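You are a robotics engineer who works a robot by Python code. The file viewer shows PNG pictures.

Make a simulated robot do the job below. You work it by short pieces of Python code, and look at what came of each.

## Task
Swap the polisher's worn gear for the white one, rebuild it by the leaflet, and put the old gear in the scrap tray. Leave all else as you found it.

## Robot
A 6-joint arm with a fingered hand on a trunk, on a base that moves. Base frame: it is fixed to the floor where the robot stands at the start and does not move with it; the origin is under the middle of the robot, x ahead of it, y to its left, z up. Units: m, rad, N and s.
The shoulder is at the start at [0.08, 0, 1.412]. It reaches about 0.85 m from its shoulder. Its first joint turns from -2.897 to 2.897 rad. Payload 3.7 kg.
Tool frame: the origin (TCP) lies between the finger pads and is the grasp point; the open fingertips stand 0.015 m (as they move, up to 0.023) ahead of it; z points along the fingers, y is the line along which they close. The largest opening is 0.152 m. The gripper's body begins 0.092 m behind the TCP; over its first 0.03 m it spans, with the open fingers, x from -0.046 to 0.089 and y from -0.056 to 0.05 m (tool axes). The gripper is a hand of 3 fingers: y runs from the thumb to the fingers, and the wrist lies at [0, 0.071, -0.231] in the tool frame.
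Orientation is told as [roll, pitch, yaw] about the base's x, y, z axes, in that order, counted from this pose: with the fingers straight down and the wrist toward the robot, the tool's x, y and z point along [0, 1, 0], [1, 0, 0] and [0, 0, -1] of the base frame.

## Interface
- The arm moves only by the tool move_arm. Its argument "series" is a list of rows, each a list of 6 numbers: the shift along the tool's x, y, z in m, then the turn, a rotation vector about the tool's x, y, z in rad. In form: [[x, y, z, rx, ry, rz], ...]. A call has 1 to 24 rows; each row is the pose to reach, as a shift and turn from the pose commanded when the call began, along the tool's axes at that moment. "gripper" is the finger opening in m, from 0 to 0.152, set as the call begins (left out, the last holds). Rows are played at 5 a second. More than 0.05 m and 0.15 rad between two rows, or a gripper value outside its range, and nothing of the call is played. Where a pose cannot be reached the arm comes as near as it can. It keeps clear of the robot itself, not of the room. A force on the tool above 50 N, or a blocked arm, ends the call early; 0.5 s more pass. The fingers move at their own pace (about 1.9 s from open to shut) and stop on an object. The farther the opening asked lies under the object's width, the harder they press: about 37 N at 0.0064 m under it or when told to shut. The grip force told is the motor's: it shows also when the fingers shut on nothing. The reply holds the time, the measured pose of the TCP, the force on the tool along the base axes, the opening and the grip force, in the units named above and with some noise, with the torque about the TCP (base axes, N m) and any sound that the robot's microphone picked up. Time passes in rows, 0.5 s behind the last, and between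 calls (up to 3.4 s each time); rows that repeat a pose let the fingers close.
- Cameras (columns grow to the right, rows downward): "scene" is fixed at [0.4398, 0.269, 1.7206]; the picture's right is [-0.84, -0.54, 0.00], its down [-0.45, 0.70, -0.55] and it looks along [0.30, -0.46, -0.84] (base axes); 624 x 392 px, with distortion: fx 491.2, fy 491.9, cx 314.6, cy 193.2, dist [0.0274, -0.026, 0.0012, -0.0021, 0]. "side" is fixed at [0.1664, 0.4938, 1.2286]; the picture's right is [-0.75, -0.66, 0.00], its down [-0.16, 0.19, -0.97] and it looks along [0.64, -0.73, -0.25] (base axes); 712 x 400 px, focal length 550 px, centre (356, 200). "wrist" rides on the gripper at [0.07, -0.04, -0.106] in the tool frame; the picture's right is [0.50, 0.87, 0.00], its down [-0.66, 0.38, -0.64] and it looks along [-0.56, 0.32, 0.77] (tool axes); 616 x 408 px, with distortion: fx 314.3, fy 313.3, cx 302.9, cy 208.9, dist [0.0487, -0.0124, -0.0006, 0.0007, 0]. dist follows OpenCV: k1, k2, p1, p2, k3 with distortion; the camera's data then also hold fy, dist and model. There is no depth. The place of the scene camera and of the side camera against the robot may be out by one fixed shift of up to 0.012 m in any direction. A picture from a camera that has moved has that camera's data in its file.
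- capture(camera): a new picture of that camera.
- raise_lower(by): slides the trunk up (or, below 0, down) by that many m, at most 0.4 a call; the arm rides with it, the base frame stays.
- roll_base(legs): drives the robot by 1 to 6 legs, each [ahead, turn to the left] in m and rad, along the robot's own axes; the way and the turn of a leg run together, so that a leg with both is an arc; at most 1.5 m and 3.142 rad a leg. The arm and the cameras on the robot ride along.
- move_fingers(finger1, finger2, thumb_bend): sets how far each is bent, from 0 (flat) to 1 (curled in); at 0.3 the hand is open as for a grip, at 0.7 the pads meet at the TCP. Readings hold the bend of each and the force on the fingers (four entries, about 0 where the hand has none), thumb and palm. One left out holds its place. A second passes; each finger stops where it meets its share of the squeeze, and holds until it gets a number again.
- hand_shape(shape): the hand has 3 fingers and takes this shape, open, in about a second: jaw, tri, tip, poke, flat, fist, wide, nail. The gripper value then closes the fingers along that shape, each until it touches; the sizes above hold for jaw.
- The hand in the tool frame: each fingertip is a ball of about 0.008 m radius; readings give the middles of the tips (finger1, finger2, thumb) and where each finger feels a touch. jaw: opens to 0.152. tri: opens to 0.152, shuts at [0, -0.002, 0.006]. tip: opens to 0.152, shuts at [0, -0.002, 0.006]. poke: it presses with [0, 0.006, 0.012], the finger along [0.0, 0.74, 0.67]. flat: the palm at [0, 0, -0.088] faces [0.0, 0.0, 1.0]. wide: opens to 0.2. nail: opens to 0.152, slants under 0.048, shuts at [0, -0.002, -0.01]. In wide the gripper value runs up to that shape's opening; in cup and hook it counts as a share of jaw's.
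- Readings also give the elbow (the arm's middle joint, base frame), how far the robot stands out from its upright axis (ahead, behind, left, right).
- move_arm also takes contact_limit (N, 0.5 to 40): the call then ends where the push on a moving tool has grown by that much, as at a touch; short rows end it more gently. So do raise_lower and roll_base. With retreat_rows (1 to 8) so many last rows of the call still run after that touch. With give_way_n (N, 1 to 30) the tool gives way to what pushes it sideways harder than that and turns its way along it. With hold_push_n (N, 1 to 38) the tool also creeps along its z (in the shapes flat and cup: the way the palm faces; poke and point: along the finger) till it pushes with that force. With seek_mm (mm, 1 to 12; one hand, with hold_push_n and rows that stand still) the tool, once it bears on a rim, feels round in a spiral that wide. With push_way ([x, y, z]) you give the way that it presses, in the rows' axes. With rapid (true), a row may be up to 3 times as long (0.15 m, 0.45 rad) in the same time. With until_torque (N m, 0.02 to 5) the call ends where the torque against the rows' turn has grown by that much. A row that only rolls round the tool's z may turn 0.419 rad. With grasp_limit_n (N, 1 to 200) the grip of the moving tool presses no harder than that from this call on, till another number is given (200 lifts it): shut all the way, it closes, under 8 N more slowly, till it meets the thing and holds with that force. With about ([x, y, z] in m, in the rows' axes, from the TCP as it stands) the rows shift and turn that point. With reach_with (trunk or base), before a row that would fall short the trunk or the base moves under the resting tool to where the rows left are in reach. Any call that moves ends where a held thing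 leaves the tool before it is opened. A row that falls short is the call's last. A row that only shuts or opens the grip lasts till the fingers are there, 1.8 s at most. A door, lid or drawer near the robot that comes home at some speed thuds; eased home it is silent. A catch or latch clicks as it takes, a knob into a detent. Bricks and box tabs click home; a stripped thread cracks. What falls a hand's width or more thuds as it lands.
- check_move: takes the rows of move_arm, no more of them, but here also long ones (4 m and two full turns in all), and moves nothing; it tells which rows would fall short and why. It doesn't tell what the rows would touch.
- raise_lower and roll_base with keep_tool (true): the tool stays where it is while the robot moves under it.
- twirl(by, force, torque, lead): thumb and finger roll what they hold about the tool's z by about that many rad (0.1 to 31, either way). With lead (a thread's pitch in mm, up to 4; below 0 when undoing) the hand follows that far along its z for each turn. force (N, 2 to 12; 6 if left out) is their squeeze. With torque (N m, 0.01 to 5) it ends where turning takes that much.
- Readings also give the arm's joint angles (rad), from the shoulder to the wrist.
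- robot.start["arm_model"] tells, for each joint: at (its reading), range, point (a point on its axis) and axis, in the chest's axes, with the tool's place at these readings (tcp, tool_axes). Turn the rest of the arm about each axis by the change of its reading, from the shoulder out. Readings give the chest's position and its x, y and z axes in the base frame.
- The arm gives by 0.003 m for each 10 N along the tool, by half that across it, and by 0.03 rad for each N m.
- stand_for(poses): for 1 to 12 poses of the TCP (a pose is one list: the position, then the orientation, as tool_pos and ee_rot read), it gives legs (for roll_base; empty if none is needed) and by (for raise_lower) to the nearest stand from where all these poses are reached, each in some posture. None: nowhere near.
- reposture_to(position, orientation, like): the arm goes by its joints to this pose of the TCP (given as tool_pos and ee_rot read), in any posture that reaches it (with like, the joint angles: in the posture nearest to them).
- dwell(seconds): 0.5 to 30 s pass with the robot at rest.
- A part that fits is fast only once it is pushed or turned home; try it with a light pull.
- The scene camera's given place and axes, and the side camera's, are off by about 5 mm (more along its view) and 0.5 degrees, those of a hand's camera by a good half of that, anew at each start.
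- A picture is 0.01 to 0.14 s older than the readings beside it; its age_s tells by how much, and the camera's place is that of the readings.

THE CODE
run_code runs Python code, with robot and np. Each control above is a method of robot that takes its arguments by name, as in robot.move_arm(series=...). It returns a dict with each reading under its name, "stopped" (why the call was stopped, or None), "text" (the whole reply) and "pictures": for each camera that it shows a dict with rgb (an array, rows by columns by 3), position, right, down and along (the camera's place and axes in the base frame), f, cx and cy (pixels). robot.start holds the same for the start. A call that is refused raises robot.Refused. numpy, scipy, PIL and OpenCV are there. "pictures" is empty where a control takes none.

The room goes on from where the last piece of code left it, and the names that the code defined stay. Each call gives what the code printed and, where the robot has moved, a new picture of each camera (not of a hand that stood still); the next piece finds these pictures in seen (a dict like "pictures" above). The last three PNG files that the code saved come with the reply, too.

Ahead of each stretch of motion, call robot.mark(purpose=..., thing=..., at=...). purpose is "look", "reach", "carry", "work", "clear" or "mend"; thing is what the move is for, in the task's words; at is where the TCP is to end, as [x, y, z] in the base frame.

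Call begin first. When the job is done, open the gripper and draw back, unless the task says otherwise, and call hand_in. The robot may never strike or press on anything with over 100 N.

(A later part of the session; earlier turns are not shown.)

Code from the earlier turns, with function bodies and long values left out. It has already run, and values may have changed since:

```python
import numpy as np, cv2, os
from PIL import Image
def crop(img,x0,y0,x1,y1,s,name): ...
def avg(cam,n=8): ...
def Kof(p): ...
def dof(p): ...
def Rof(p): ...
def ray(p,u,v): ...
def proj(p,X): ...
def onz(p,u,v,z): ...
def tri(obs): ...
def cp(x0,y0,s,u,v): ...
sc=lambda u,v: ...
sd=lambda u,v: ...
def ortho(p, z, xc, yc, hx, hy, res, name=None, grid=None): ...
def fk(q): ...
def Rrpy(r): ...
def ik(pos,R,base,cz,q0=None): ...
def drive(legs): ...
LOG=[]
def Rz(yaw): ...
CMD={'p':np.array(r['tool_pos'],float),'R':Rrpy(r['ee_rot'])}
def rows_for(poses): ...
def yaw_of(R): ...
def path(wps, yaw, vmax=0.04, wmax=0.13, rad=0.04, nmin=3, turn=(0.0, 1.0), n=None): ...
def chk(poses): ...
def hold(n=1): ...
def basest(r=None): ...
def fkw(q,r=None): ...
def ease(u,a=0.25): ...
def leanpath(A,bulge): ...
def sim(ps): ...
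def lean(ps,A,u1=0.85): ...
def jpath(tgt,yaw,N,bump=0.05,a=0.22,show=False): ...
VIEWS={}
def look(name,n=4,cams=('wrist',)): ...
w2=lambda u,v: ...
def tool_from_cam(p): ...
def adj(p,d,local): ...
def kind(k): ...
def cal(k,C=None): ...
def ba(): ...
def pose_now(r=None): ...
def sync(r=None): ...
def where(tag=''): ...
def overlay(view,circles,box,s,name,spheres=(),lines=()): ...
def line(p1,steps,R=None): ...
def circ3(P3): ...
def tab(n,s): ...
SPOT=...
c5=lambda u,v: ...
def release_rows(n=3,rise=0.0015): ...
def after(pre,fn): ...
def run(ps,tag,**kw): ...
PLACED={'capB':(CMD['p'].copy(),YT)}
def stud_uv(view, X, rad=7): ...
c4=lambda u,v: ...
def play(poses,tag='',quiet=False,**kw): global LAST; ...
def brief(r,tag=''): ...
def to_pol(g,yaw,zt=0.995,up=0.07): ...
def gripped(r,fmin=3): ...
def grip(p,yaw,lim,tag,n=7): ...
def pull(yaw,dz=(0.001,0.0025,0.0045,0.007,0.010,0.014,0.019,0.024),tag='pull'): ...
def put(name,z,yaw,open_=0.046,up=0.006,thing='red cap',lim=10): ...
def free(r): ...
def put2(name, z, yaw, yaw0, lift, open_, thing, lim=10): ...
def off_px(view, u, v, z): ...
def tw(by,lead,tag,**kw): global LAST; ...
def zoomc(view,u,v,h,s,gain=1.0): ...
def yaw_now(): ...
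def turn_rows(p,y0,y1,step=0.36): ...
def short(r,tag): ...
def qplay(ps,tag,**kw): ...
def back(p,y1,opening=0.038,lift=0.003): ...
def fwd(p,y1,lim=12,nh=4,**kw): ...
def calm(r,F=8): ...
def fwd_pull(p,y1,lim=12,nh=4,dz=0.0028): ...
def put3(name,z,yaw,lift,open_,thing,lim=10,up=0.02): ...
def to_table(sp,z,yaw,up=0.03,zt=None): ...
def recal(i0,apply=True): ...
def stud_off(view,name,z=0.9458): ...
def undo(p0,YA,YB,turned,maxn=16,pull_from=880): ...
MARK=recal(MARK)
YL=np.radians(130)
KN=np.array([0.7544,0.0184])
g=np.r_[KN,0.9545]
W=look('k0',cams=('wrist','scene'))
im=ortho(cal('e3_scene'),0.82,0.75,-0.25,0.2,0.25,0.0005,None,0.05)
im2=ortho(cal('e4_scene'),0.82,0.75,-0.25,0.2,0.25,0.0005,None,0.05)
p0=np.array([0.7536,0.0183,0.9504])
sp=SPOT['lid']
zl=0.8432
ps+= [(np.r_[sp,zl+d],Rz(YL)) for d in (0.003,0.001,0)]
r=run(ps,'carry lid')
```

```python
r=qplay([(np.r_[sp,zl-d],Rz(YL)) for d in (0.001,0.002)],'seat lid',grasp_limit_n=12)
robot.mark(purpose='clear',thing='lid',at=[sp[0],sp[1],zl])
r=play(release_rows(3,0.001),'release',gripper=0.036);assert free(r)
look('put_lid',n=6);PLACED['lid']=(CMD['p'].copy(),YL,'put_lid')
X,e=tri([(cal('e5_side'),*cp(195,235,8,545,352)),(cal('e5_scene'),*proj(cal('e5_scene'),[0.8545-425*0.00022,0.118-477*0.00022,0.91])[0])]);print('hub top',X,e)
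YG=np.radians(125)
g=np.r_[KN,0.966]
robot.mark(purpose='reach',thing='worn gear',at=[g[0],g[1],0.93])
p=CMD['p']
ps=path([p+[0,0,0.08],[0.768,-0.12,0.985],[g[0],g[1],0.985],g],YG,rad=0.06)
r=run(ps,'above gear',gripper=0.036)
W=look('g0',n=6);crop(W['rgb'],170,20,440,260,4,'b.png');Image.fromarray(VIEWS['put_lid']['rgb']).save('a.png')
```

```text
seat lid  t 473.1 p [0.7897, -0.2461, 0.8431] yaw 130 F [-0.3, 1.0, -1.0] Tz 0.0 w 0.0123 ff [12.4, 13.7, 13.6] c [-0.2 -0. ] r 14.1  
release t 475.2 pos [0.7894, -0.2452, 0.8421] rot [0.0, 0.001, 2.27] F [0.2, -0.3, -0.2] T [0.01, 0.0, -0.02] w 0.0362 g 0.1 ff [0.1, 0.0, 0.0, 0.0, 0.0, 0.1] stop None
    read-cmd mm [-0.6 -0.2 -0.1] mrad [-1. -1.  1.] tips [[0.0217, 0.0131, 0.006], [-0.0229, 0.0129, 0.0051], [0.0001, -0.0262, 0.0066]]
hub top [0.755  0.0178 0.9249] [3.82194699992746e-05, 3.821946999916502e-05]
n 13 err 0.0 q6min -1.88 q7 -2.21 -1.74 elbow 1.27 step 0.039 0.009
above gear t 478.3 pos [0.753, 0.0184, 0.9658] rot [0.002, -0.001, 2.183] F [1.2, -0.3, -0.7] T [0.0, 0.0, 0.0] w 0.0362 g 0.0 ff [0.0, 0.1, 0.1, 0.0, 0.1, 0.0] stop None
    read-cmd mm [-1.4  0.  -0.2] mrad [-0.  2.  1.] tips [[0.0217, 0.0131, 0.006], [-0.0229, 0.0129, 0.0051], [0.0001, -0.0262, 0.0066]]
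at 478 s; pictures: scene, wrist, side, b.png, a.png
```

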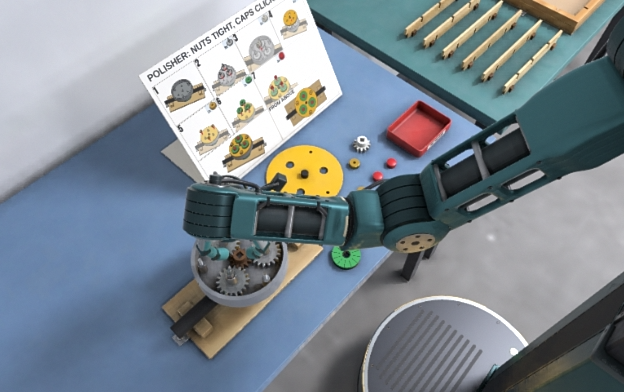

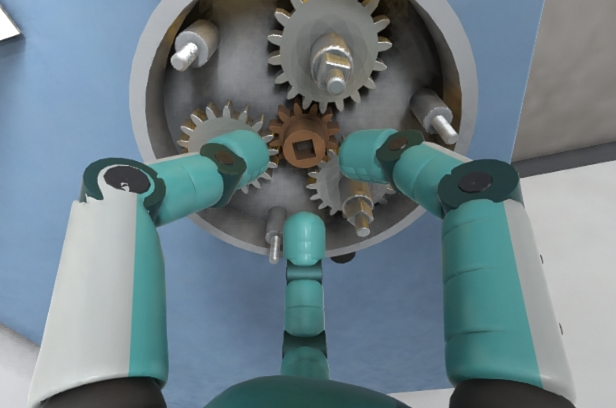

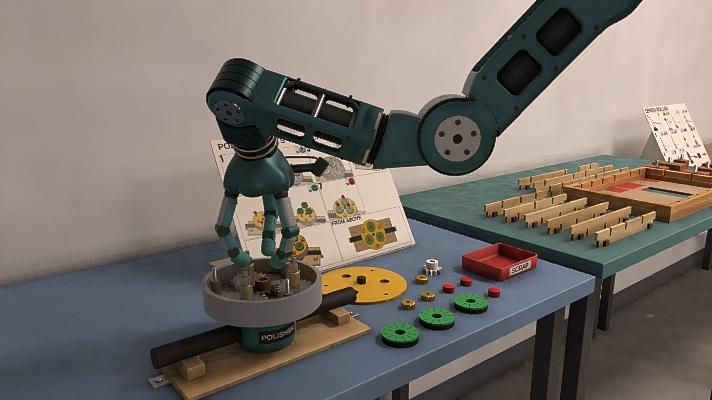

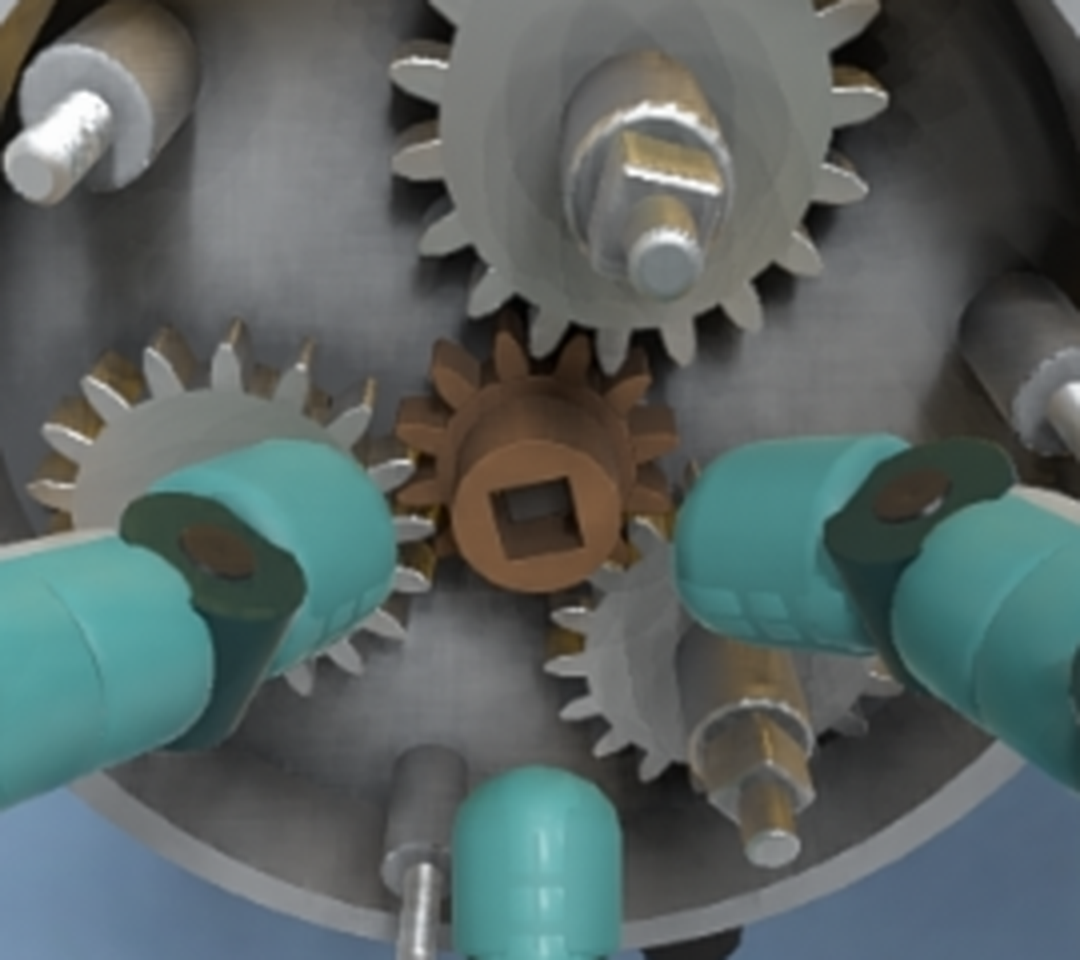

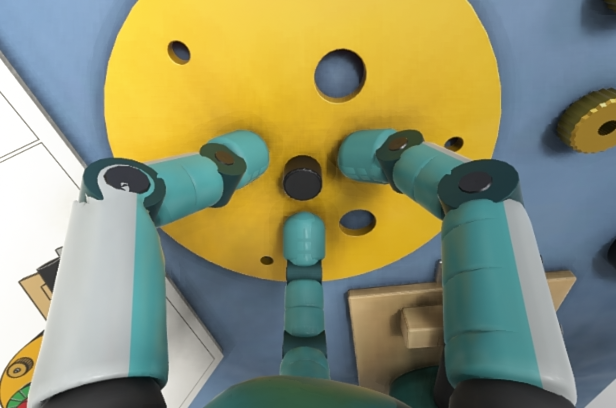

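```python
def sq(view,uvs,z):
    X=np.array([onz(cal(view),u,v,z) for u,v in uvs]);c=X.mean(0);d=X[:,:2]-c[:2]
    a=np.angle(np.mean(np.exp(4j*np.arctan2(d[:,1],d[:,0]))))/4+np.pi/4
    side=np.mean([np.linalg.norm(X[i]-X[(i+1)%4]) for i in range(4)])
    print(view,'centre',c,'side %.4f'%side,'side direction deg %.1f'%(np.degrees(a)%90));return c,a
c4=lambda u,v: cp(170,20,4,u,v)
sq('g0',[c4(489,491),c4(568,476),c4(583,546),c4(506,560)],0.925)
ortho(cal('g0'),0.911,0.7545,0.018,0.05,0.05,0.0001,'a.png',0.01)
c15=lambda u,v: cp(0,0,1.5,u,v)
sq('put_nut1',[c15(297,88),c15(342,124),c15(316,161),c15(270,127)],0.844)
im1=ortho(cal('put_nut1'),0.844,0.73,-0.395,0.03,0.03,0.0001,None,0.01)
im2=ortho(cal('put_nut1'),0.83,0.73,-0.395,0.03,0.03,0.0001,None,0.01)
Image.fromarray(np.hstack([im1,im2])).save('b.png')
im1=ortho(cal('w6'),0.844,0.73,-0.395,0.03,0.03,0.0001,None,0.01)
im2=ortho(cal('w18'),0.844,0.73,-0.395,0.03,0.03,0.0001,None,0.01)
Image.fromarray(np.hstack([im1,im2])).save('c.png')
```

```text
g0 centre [0.7548 0.0194 0.925 ] side 0.0109 side direction deg 76.9
put_nut1 centre [ 0.726  -0.3937  0.844 ] side 0.0108 side direction deg 28.0
at 478 s; pictures: a.png, b.png, c.png
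```

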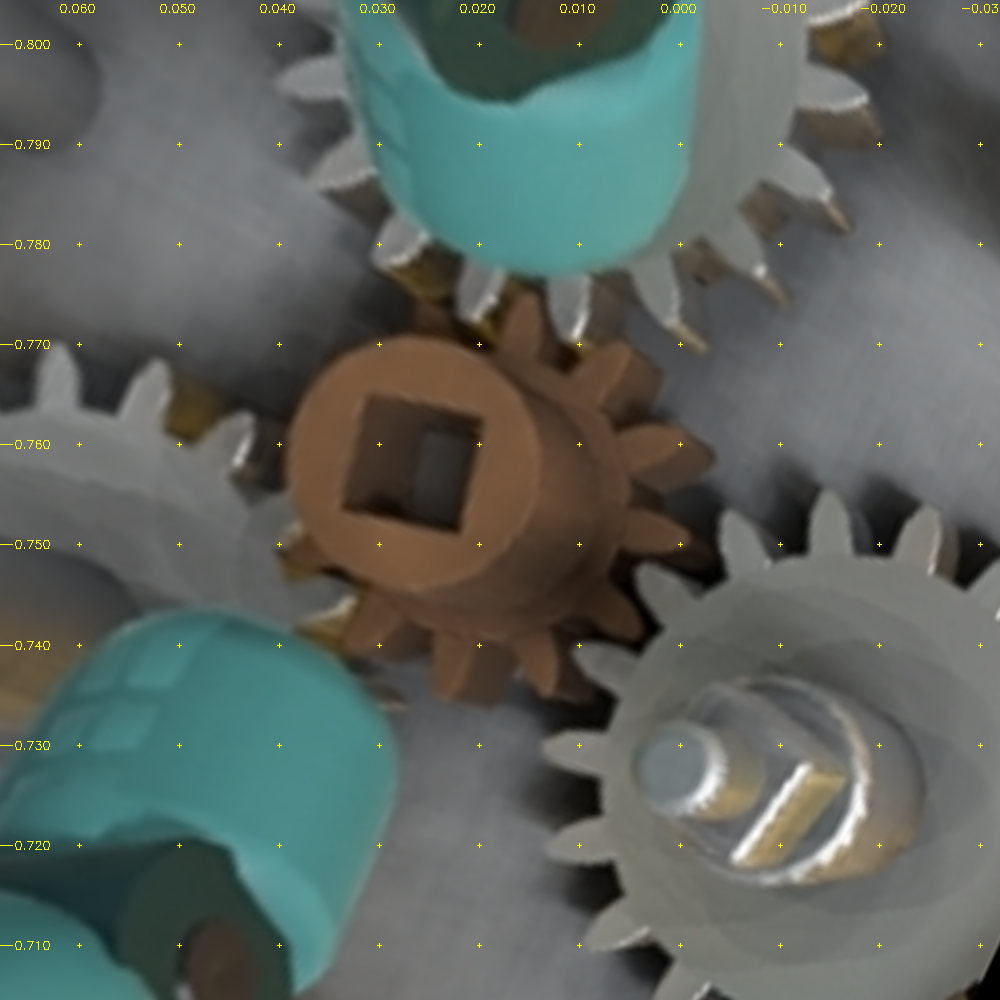

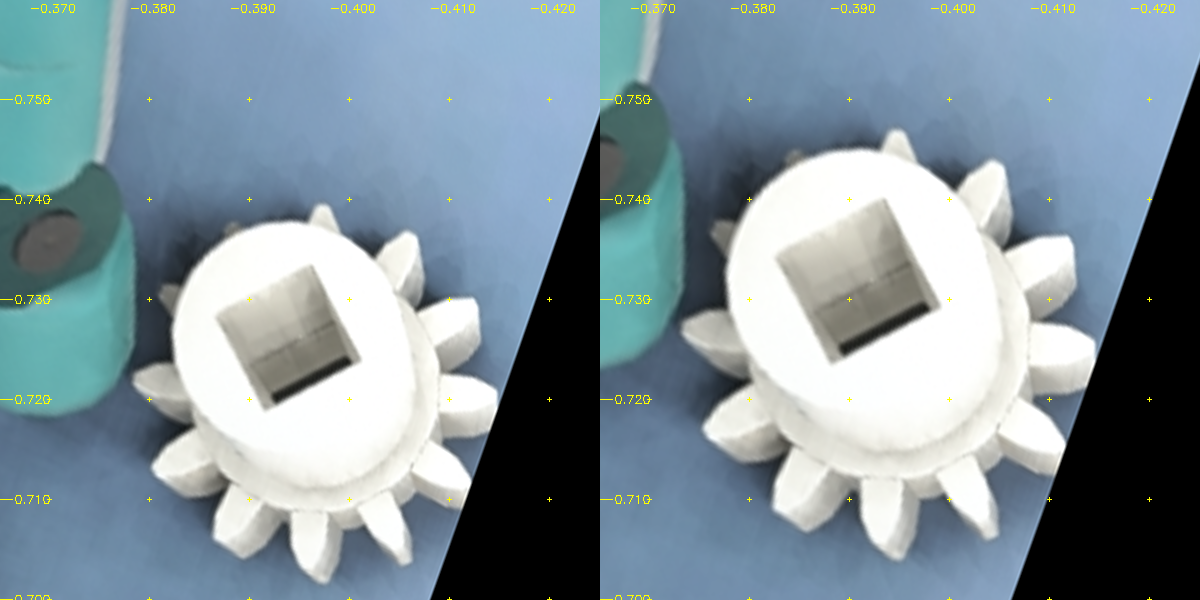

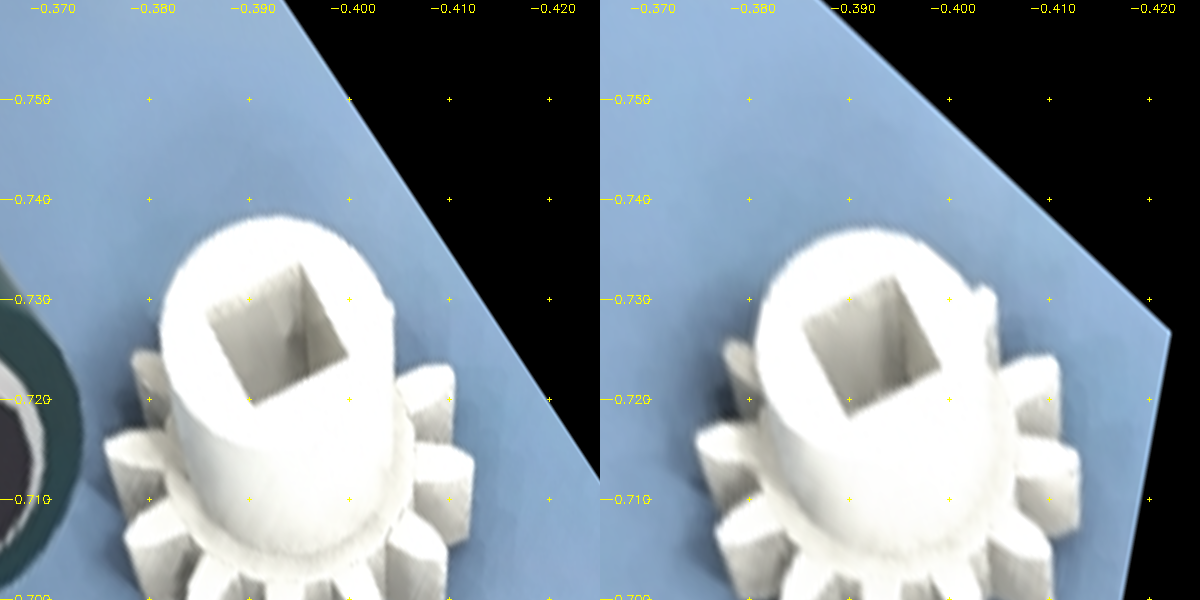

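```python
g=np.array([0.7550,0.0184,0.9292])
ps=path([g],YG,vmax=0.01)
r=play(ps,'down to gear',contact_limit=5)
W=look('g1',n=6);crop(W['rgb'],170,40,440,280,4,'b.png')
```

```text
down to gear t 480.3 pos [0.7551, 0.0181, 0.9297] rot [0.002, -0.001, 2.183] F [0.0, 0.1, -0.7] T [0.0, 0.02, 0.01] w 0.0362 g 0.1 ff [0.0, 0.0, 0.0, 0.0, 0.1, 0.0] stop None
    read-cmd mm [ 0.1 -0.3  0.5] mrad [-0.  2.  1.] tips [[0.0217, 0.0131, 0.006], [-0.0229, 0.0129, 0.0051], [0.0001, -0.0262, 0.0066]]
at 480 s; pictures: scene, wrist, side, b.png
```

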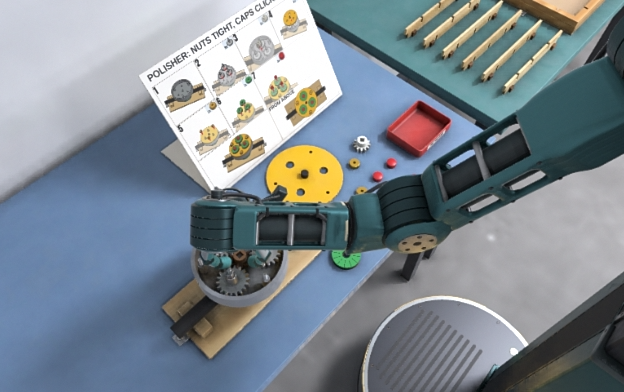

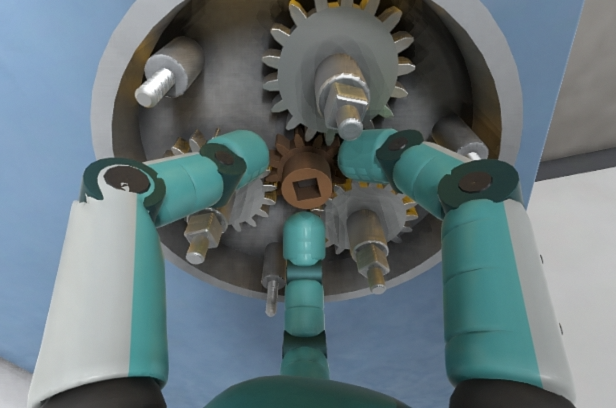

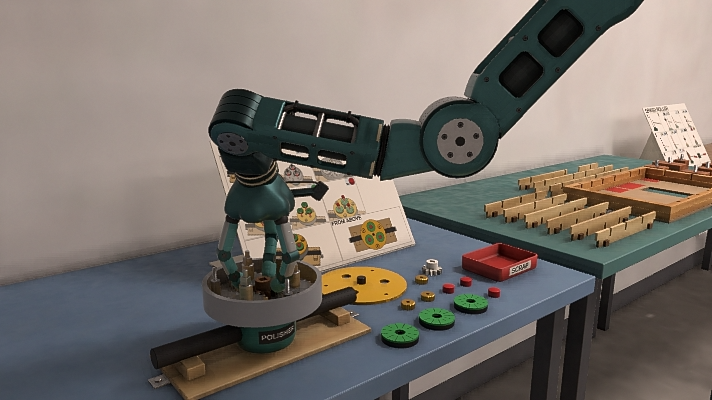

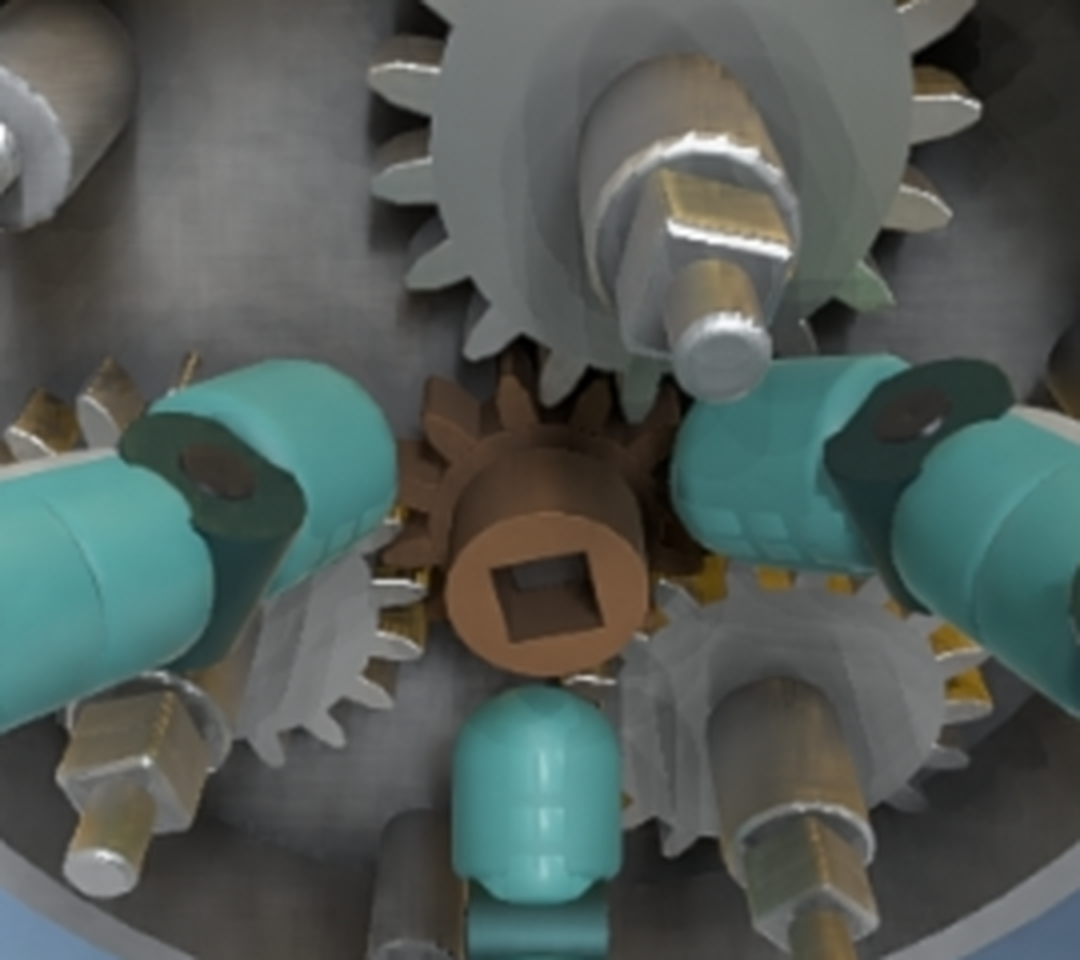

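```python
g=np.array([0.7542,0.0187,0.9282])
r=grip(g,YG,12,'grip old gear',n=6);assert gripped(r,5)
look('g2',n=6);OLDGRIP=(CMD['p'].copy(),LOG[-1][4])
robot.mark(purpose='carry',thing='worn gear',at=[g[0],g[1],0.985])
r=play([(g+[0,0,d],Rz(YG)) for d in (0.001,0.003,0.006,0.011,0.018,0.027,0.038,0.05,0.06,0.065)],'lift old gear')
W=look('g3',n=6,cams=('wrist','side'));crop(W['rgb'],170,20,440,260,4,'b.png');crop(VIEWS['g2']['rgb'],200,90,420,270,4,'a.png');crop(VIEWS['g3_side']['rgb'],195,215,330,320,8,'c.png')
```

```text
grip old gear t 481.5 pos [0.753, 0.0189, 0.9302] rot [0.0, -0.001, 2.183] F [0.5, 0.2, 0.3] T [-0.01, 0.01, -0.02] w 0.0189 g 8.5 ff [4.9, 5.9, 0.0, 0.0, 6.0, 0.1] stop None
   >> mean force: [-0.04, 0.27, -0.06]
   >> touch: [[0.0086, 0.0058, 0.0065], [-0.0113, 0.0065, 0.0055], [-0.0007, -0.0109, 0.006]]
    read-cmd mm [-1.2  0.2  2. ] mrad [1. 1. 1.] tips [[0.0145, 0.0078, 0.0059], [-0.0166, 0.0097, 0.0054], [0.0003, -0.0173, 0.0066]]
Traceback (most recent call last):
  File "code69", line 3, in <module>
    r=grip(g,YG,12,'grip old gear',n=6);assert gripped(r,5)
                                               ~~~~~~~^^^^^
AssertionError
at 482 s; pictures: scene, wrist, side
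```

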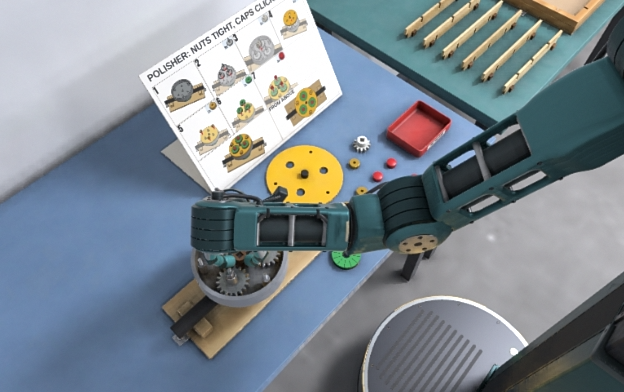

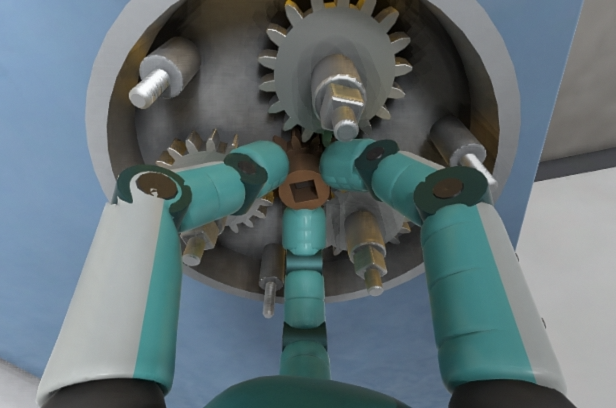

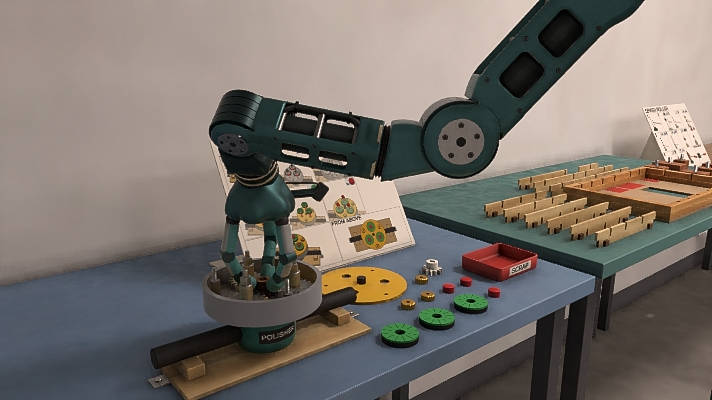

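```python
look('g2',n=6);OLDGRIP=(CMD['p'].copy(),LOG[-1][4])
robot.mark(purpose='carry',thing='worn gear',at=[g[0],g[1],0.99])
r=play([(g+[0,0,d],Rz(YG)) for d in (0.0005,0.002,0.005,0.010,0.017,0.026,0.037,0.049,0.059,0.064)],'lift old gear')
W=look('g3',n=6,cams=('wrist','side'));crop(W['rgb'],170,20,440,260,4,'b.png');crop(VIEWS['g3_side']['rgb'],195,215,330,320,8,'c.png')
```

```text
lift old gear t 483.9 pos [0.7527, 0.0204, 0.9932] rot [0.0, -0.001, 2.183] F [0.1, -0.3, 0.5] T [0.01, 0.0, 0.05] w 0.0184 g 8.3 ff [6.1, 7.7, 0.0, 0.0, 7.4, 0.0] stop None
   >> touch: [[0.0087, 0.0054, 0.0055], [-0.0111, 0.0064, 0.0062], [-0.0013, -0.011, 0.0054]]
    read-cmd mm [-1.5  1.7  1. ] mrad [1. 1. 1.] tips [[0.014, 0.0084, 0.0064], [-0.0166, 0.0097, 0.0054], [0.0003, -0.0173, 0.0066]]
at 484 s; pictures: scene, wrist, side, b.png, c.png
```

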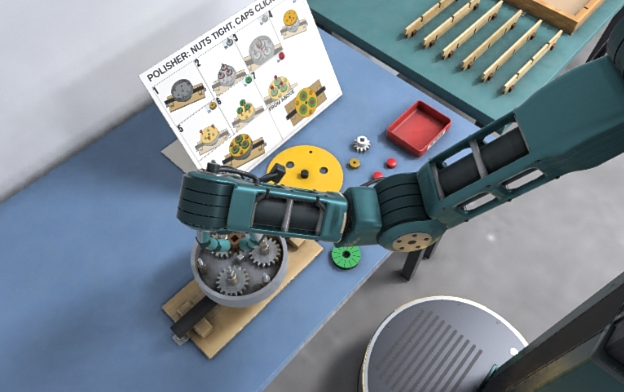

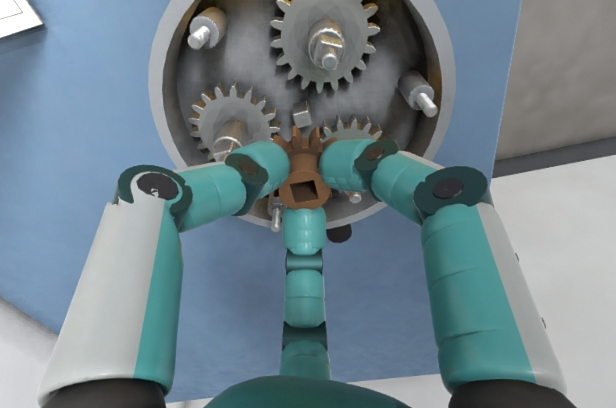

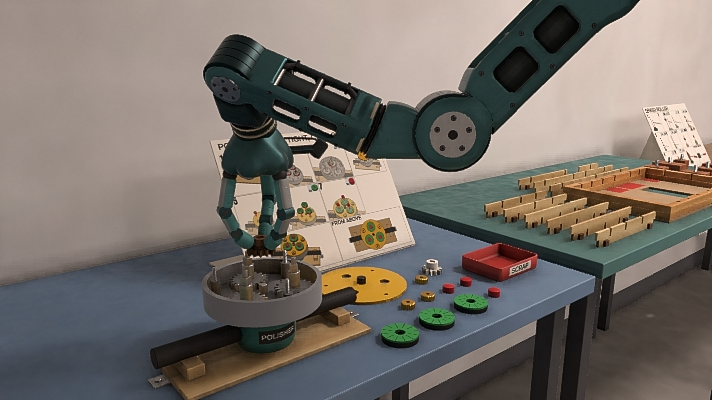

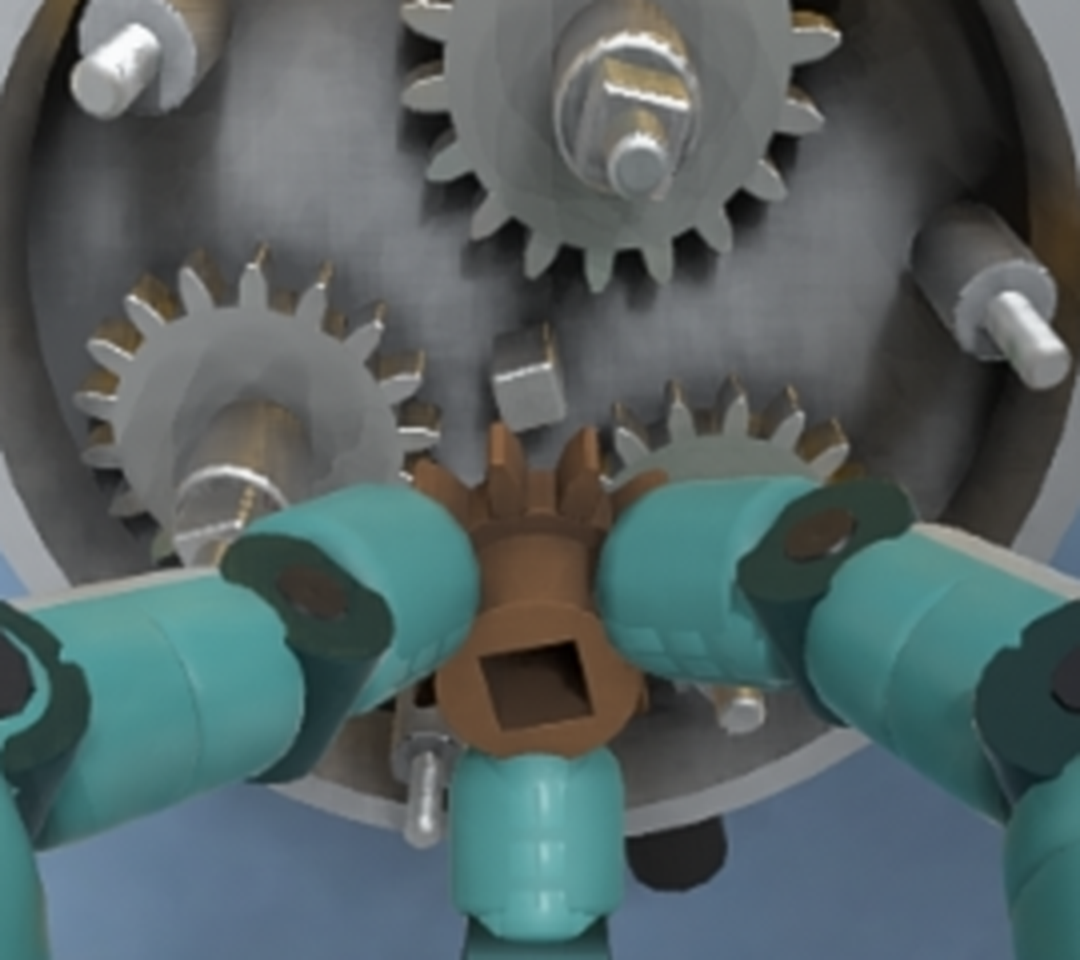

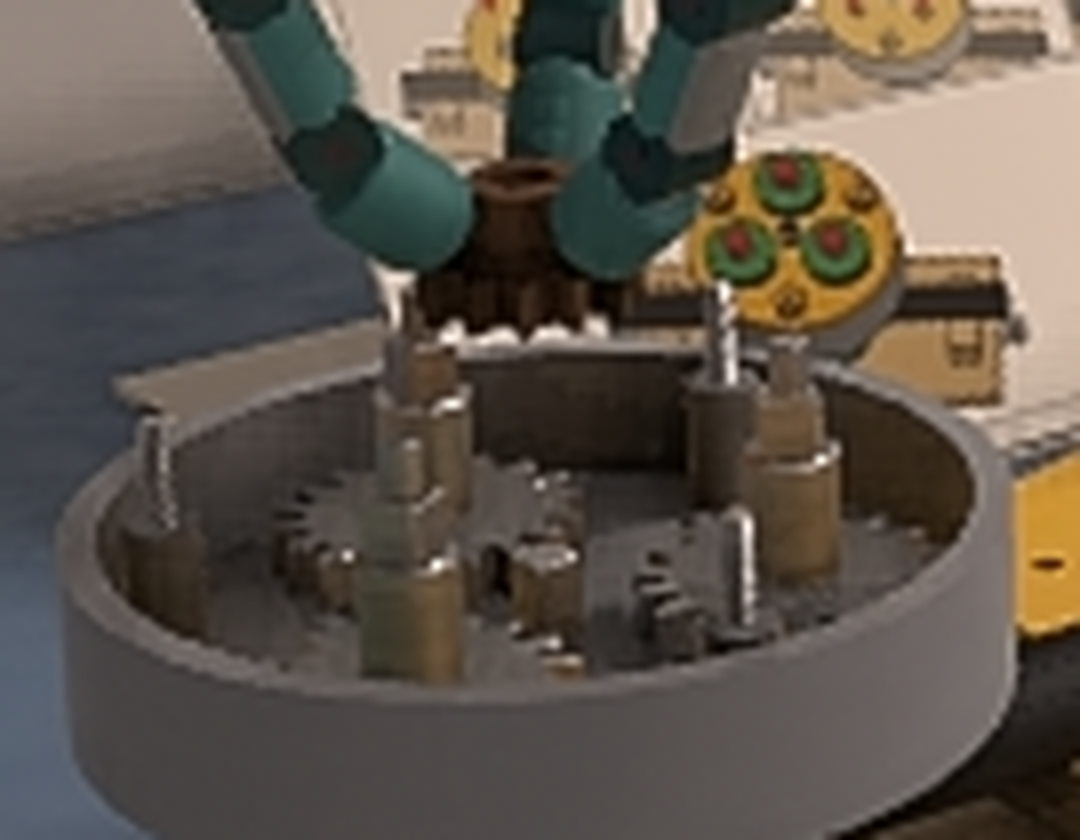

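```python
tr=np.array([0.633,-0.503]);YS=np.radians(85);zt_=0.8525
robot.mark(purpose='carry',thing='worn gear',at=[tr[0],tr[1],zt_])
ps=path([[0.742,-0.12,1.0],[tr[0]+0.01,tr[1]+0.03,0.935],[tr[0],tr[1],0.905],[tr[0],tr[1],zt_+0.005]],YS,rad=0.05,vmax=0.042)
ps=ps+[(np.r_[tr,zt_+d],Rz(YS)) for d in (0.002,0)]
print(len(ps))
r=run(ps,'to tray');assert gripped(r,2)
look('t0',cams=('wrist','scene','side'),n=8)
im=ortho(cal('t0_scene'),0.911,0.7545,0.018,0.08,0.08,0.0002,'b.png',0.02);crop(VIEWS['t0_side']['rgb'],195,235,330,320,8,'c.png')
```

```text
22
n 22 err 0.0 q6min -1.98 q7 -2.25 -1.8 elbow 1.37 step 0.042 0.048
to tray t 488.8 pos [0.6325, -0.5033, 0.8527] rot [0.002, -0.004, 1.489] F [0.6, -0.8, 0.4] T [-0.01, 0.01, 0.02] w 0.0185 g 8.6 ff [5.9, 8.5, 0.0, 0.1, 8.4, 0.0] stop None
   >> touch: [[0.0094, 0.0067, 0.0065], [-0.0117, 0.0066, 0.0058], [-0.0015, -0.0109, 0.007]]
    read-cmd mm [-0.5 -0.3  0.2] mrad [4. 2. 5.] tips [[0.0142, 0.0076, 0.005], [-0.0166, 0.0097, 0.0054], [-0.0003, -0.0154, 0.0058]]
at 489 s; pictures: scene, wrist, side, b.png, c.png
```

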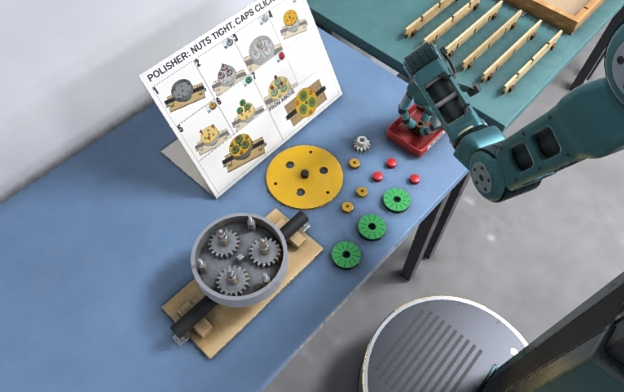

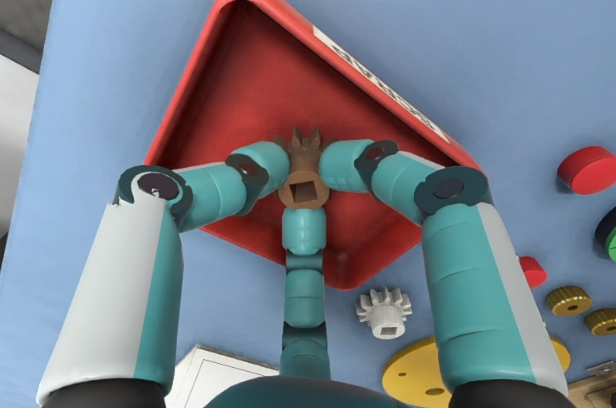

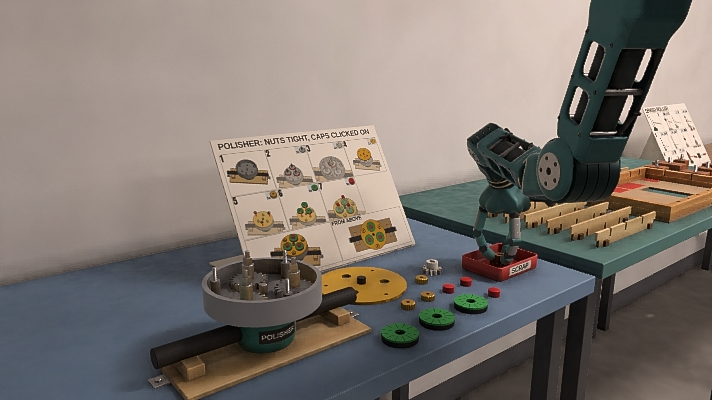

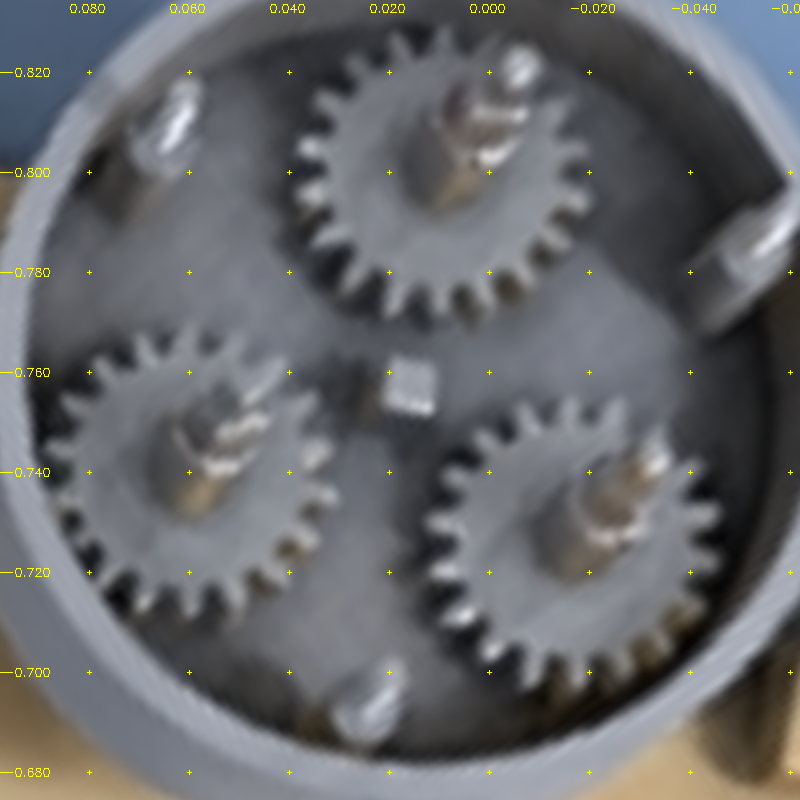

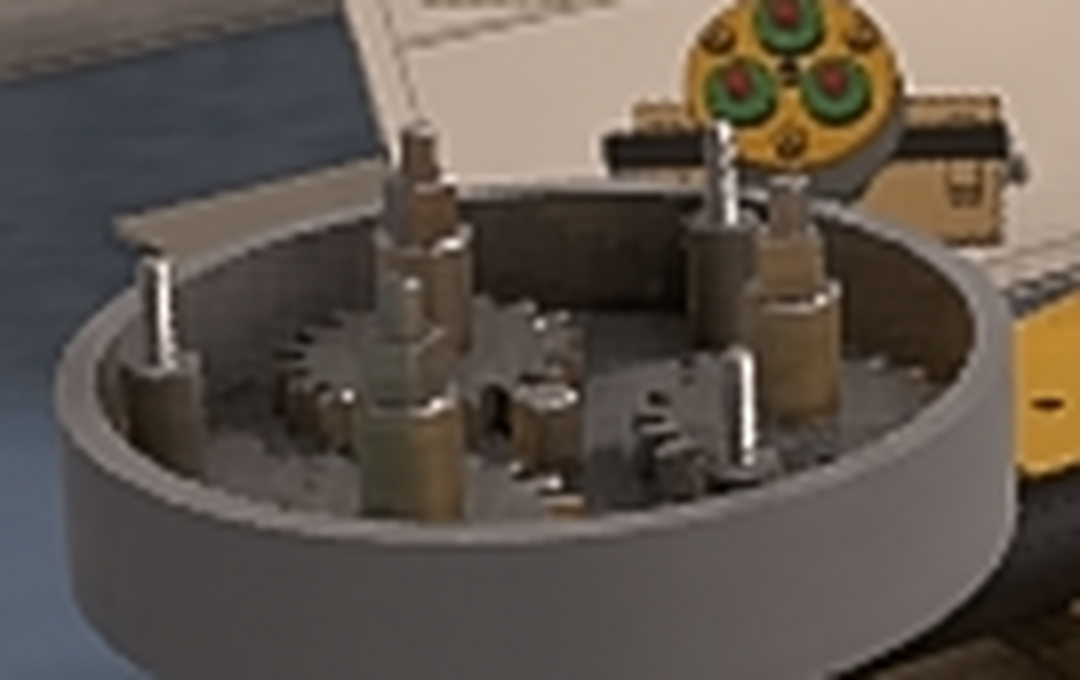

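```python
c4=lambda u,v: cp(170,20,4,u,v)
sq('g3',[c4(494,379),c4(552,366),c4(565,418),c4(506,432)],0.916)
r=qplay([(np.r_[tr,zt_-d],Rz(YS)) for d in (0.001,0.002)],'seat')
robot.mark(purpose='clear',thing='worn gear',at=[tr[0],tr[1],zt_])
r=play(release_rows(3,0.002),'release',gripper=0.040);assert 'touch' not in r
look('t1');Image.fromarray(VIEWS['t1']['rgb']).save('a.png')
YW=np.radians(73);g=np.array([0.7258,-0.3930,0.8485])
robot.mark(purpose='reach',thing='white gear',at=g.tolist())
p=CMD['p']
ps=path([[p[0],p[1],0.893],[g[0],g[1],0.893],g],YW,rad=0.03,vmax=0.03)
r=run(ps,'to white gear')
W=look('wg0',n=6);crop(W['rgb'],200,70,420,270,4,'b.png');print(r['joint angles'],r['chest position'])
```

```text
g3 centre [0.754 0.019 0.916] side 0.0091 side direction deg 78.3
seat      t 489.7 p [0.6331, -0.5035, 0.8494] yaw 85 F [-0.2, 0.3, 0.6] Tz 0.0 w 0.0188 ff [6.3, 9.1, 8.5] c [-1.7  1.5] r 17.0  
release t 491.5 pos [0.6331, -0.5039, 0.8517] rot [0.002, -0.004, 1.489] F [0.2, -0.3, -0.2] T [0.01, 0.02, -0.01] w 0.0386 g 0.0 ff [0.2, 0.0, 0.0, 0.1, 0.0, 0.0] stop None
    read-cmd mm [ 0.1 -0.9 -0.8] mrad [4. 2. 5.] tips [[0.0243, 0.0135, 0.0065], [-0.024, 0.0138, 0.0066], [0.0004, -0.0279, 0.006]]
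n 10 err 0.0 q6min -1.7 q7 -2.09 -1.55 elbow 1.2 step 0.029 0.029
to white gear t 494.7 pos [0.7266, -0.3931, 0.8498] rot [0.005, 0.001, 1.277] F [0.4, -0.1, -0.4] T [-0.02, 0.04, -0.01] w 0.039 g 0.1 ff [0.1, 0.0, 0.1, 0.0, 0.0, 0.0] stop None
    read-cmd mm [ 0.8 -0.1  1.3] mrad [0. 5. 3.] tips [[0.0243, 0.0135, 0.0065], [-0.024, 0.0138, 0.0066], [0.0004, -0.0279, 0.006]]
[0.087, 0.396, 0.0, 1.194, -0.698, -1.616, -1.552] [0.2568, -0.2067, 1.4122]
at 495 s; pictures: scene, wrist, side, a.png, b.png
```

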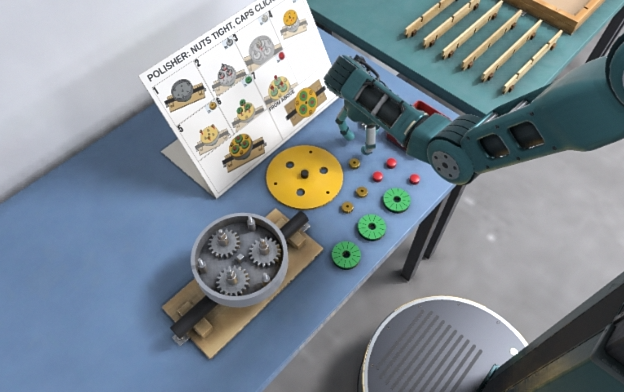

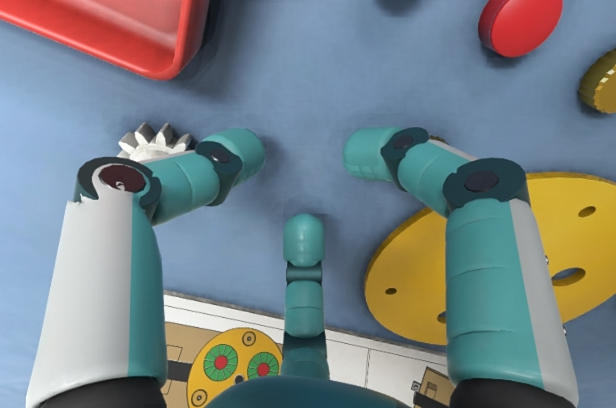

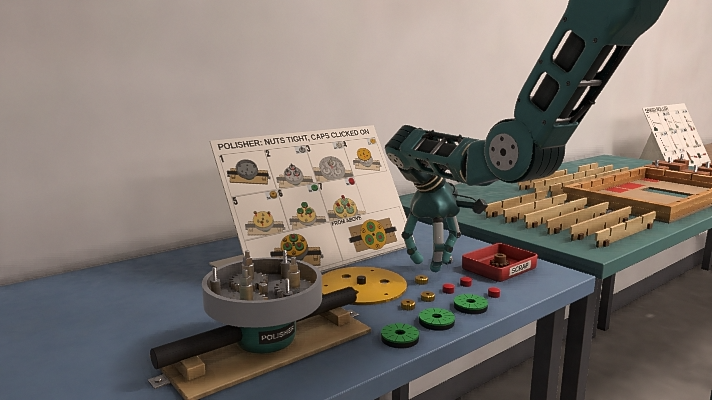

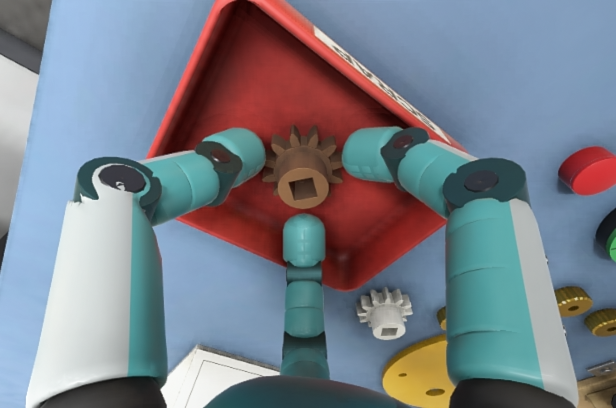

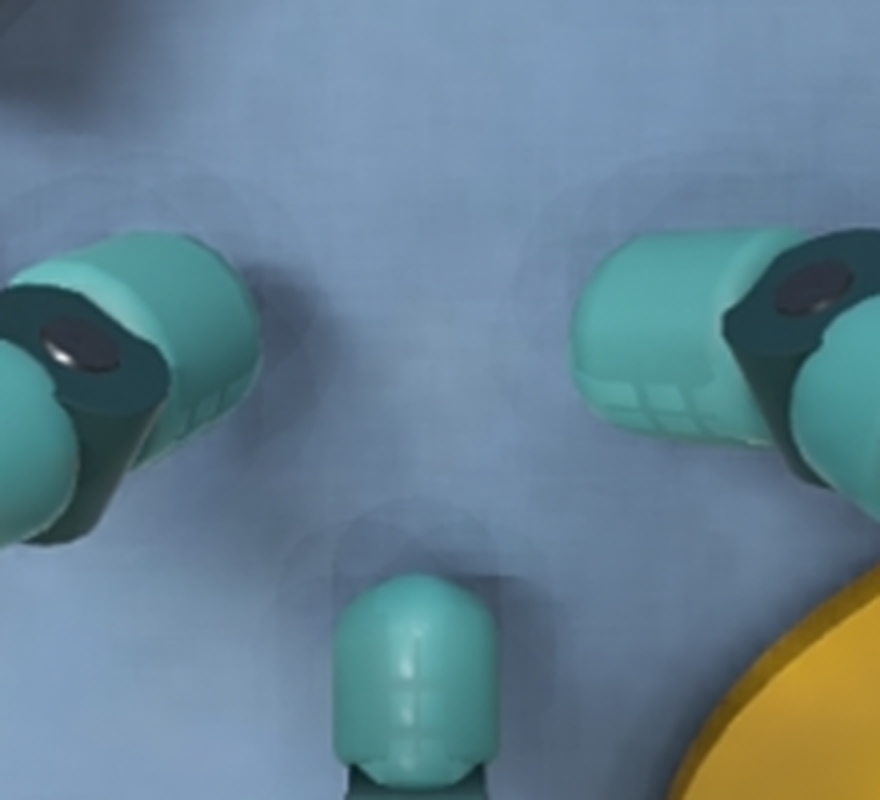

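```python
print('t1',onz(cal('t1'),388,331,0.844),'now teeth',onz(cal('wg0'),158,152,0.83))
look('wg0',cams=('scene','side'),n=6)
im1=ortho(cal('t1'),0.83,0.73,-0.42,0.06,0.06,0.0002,None,0.02)
im2=ortho(cal('wg0'),0.83,0.73,-0.42,0.06,0.06,0.0002,None,0.02)
Image.fromarray(np.hstack([im1,im2])).save('a.png')
Image.fromarray(np.hstack([zoomc('t0_side',440,262,45,6,1.4),zoomc('wg0_side',440,262,45,6,1.4)])).save('b.png')
Image.fromarray(np.hstack([zoomc('t0_scene',372,138,45,6,1.0),zoomc('wg0_scene',372,138,45,6,1.0)])).save('c.png')
for p_,R_ in ps: print(p_)
```

```text
t1 [ 0.7282 -0.3915  0.844 ] now teeth [ 0.7329 -0.4612  0.83  ]
[ 0.633  -0.503   0.8577]
[ 0.633  -0.503   0.8733]
[ 0.643  -0.4912  0.8914]
[ 0.6617 -0.469   0.893 ]
[ 0.6805 -0.4467  0.893 ]
[ 0.6993 -0.4244  0.893 ]
[ 0.7179 -0.4023  0.8901]
[ 0.7258 -0.393   0.8693]
[ 0.7258 -0.393   0.8537]
[ 0.7258 -0.393   0.8485]
at 495 s; pictures: a.png, b.png, c.png
```

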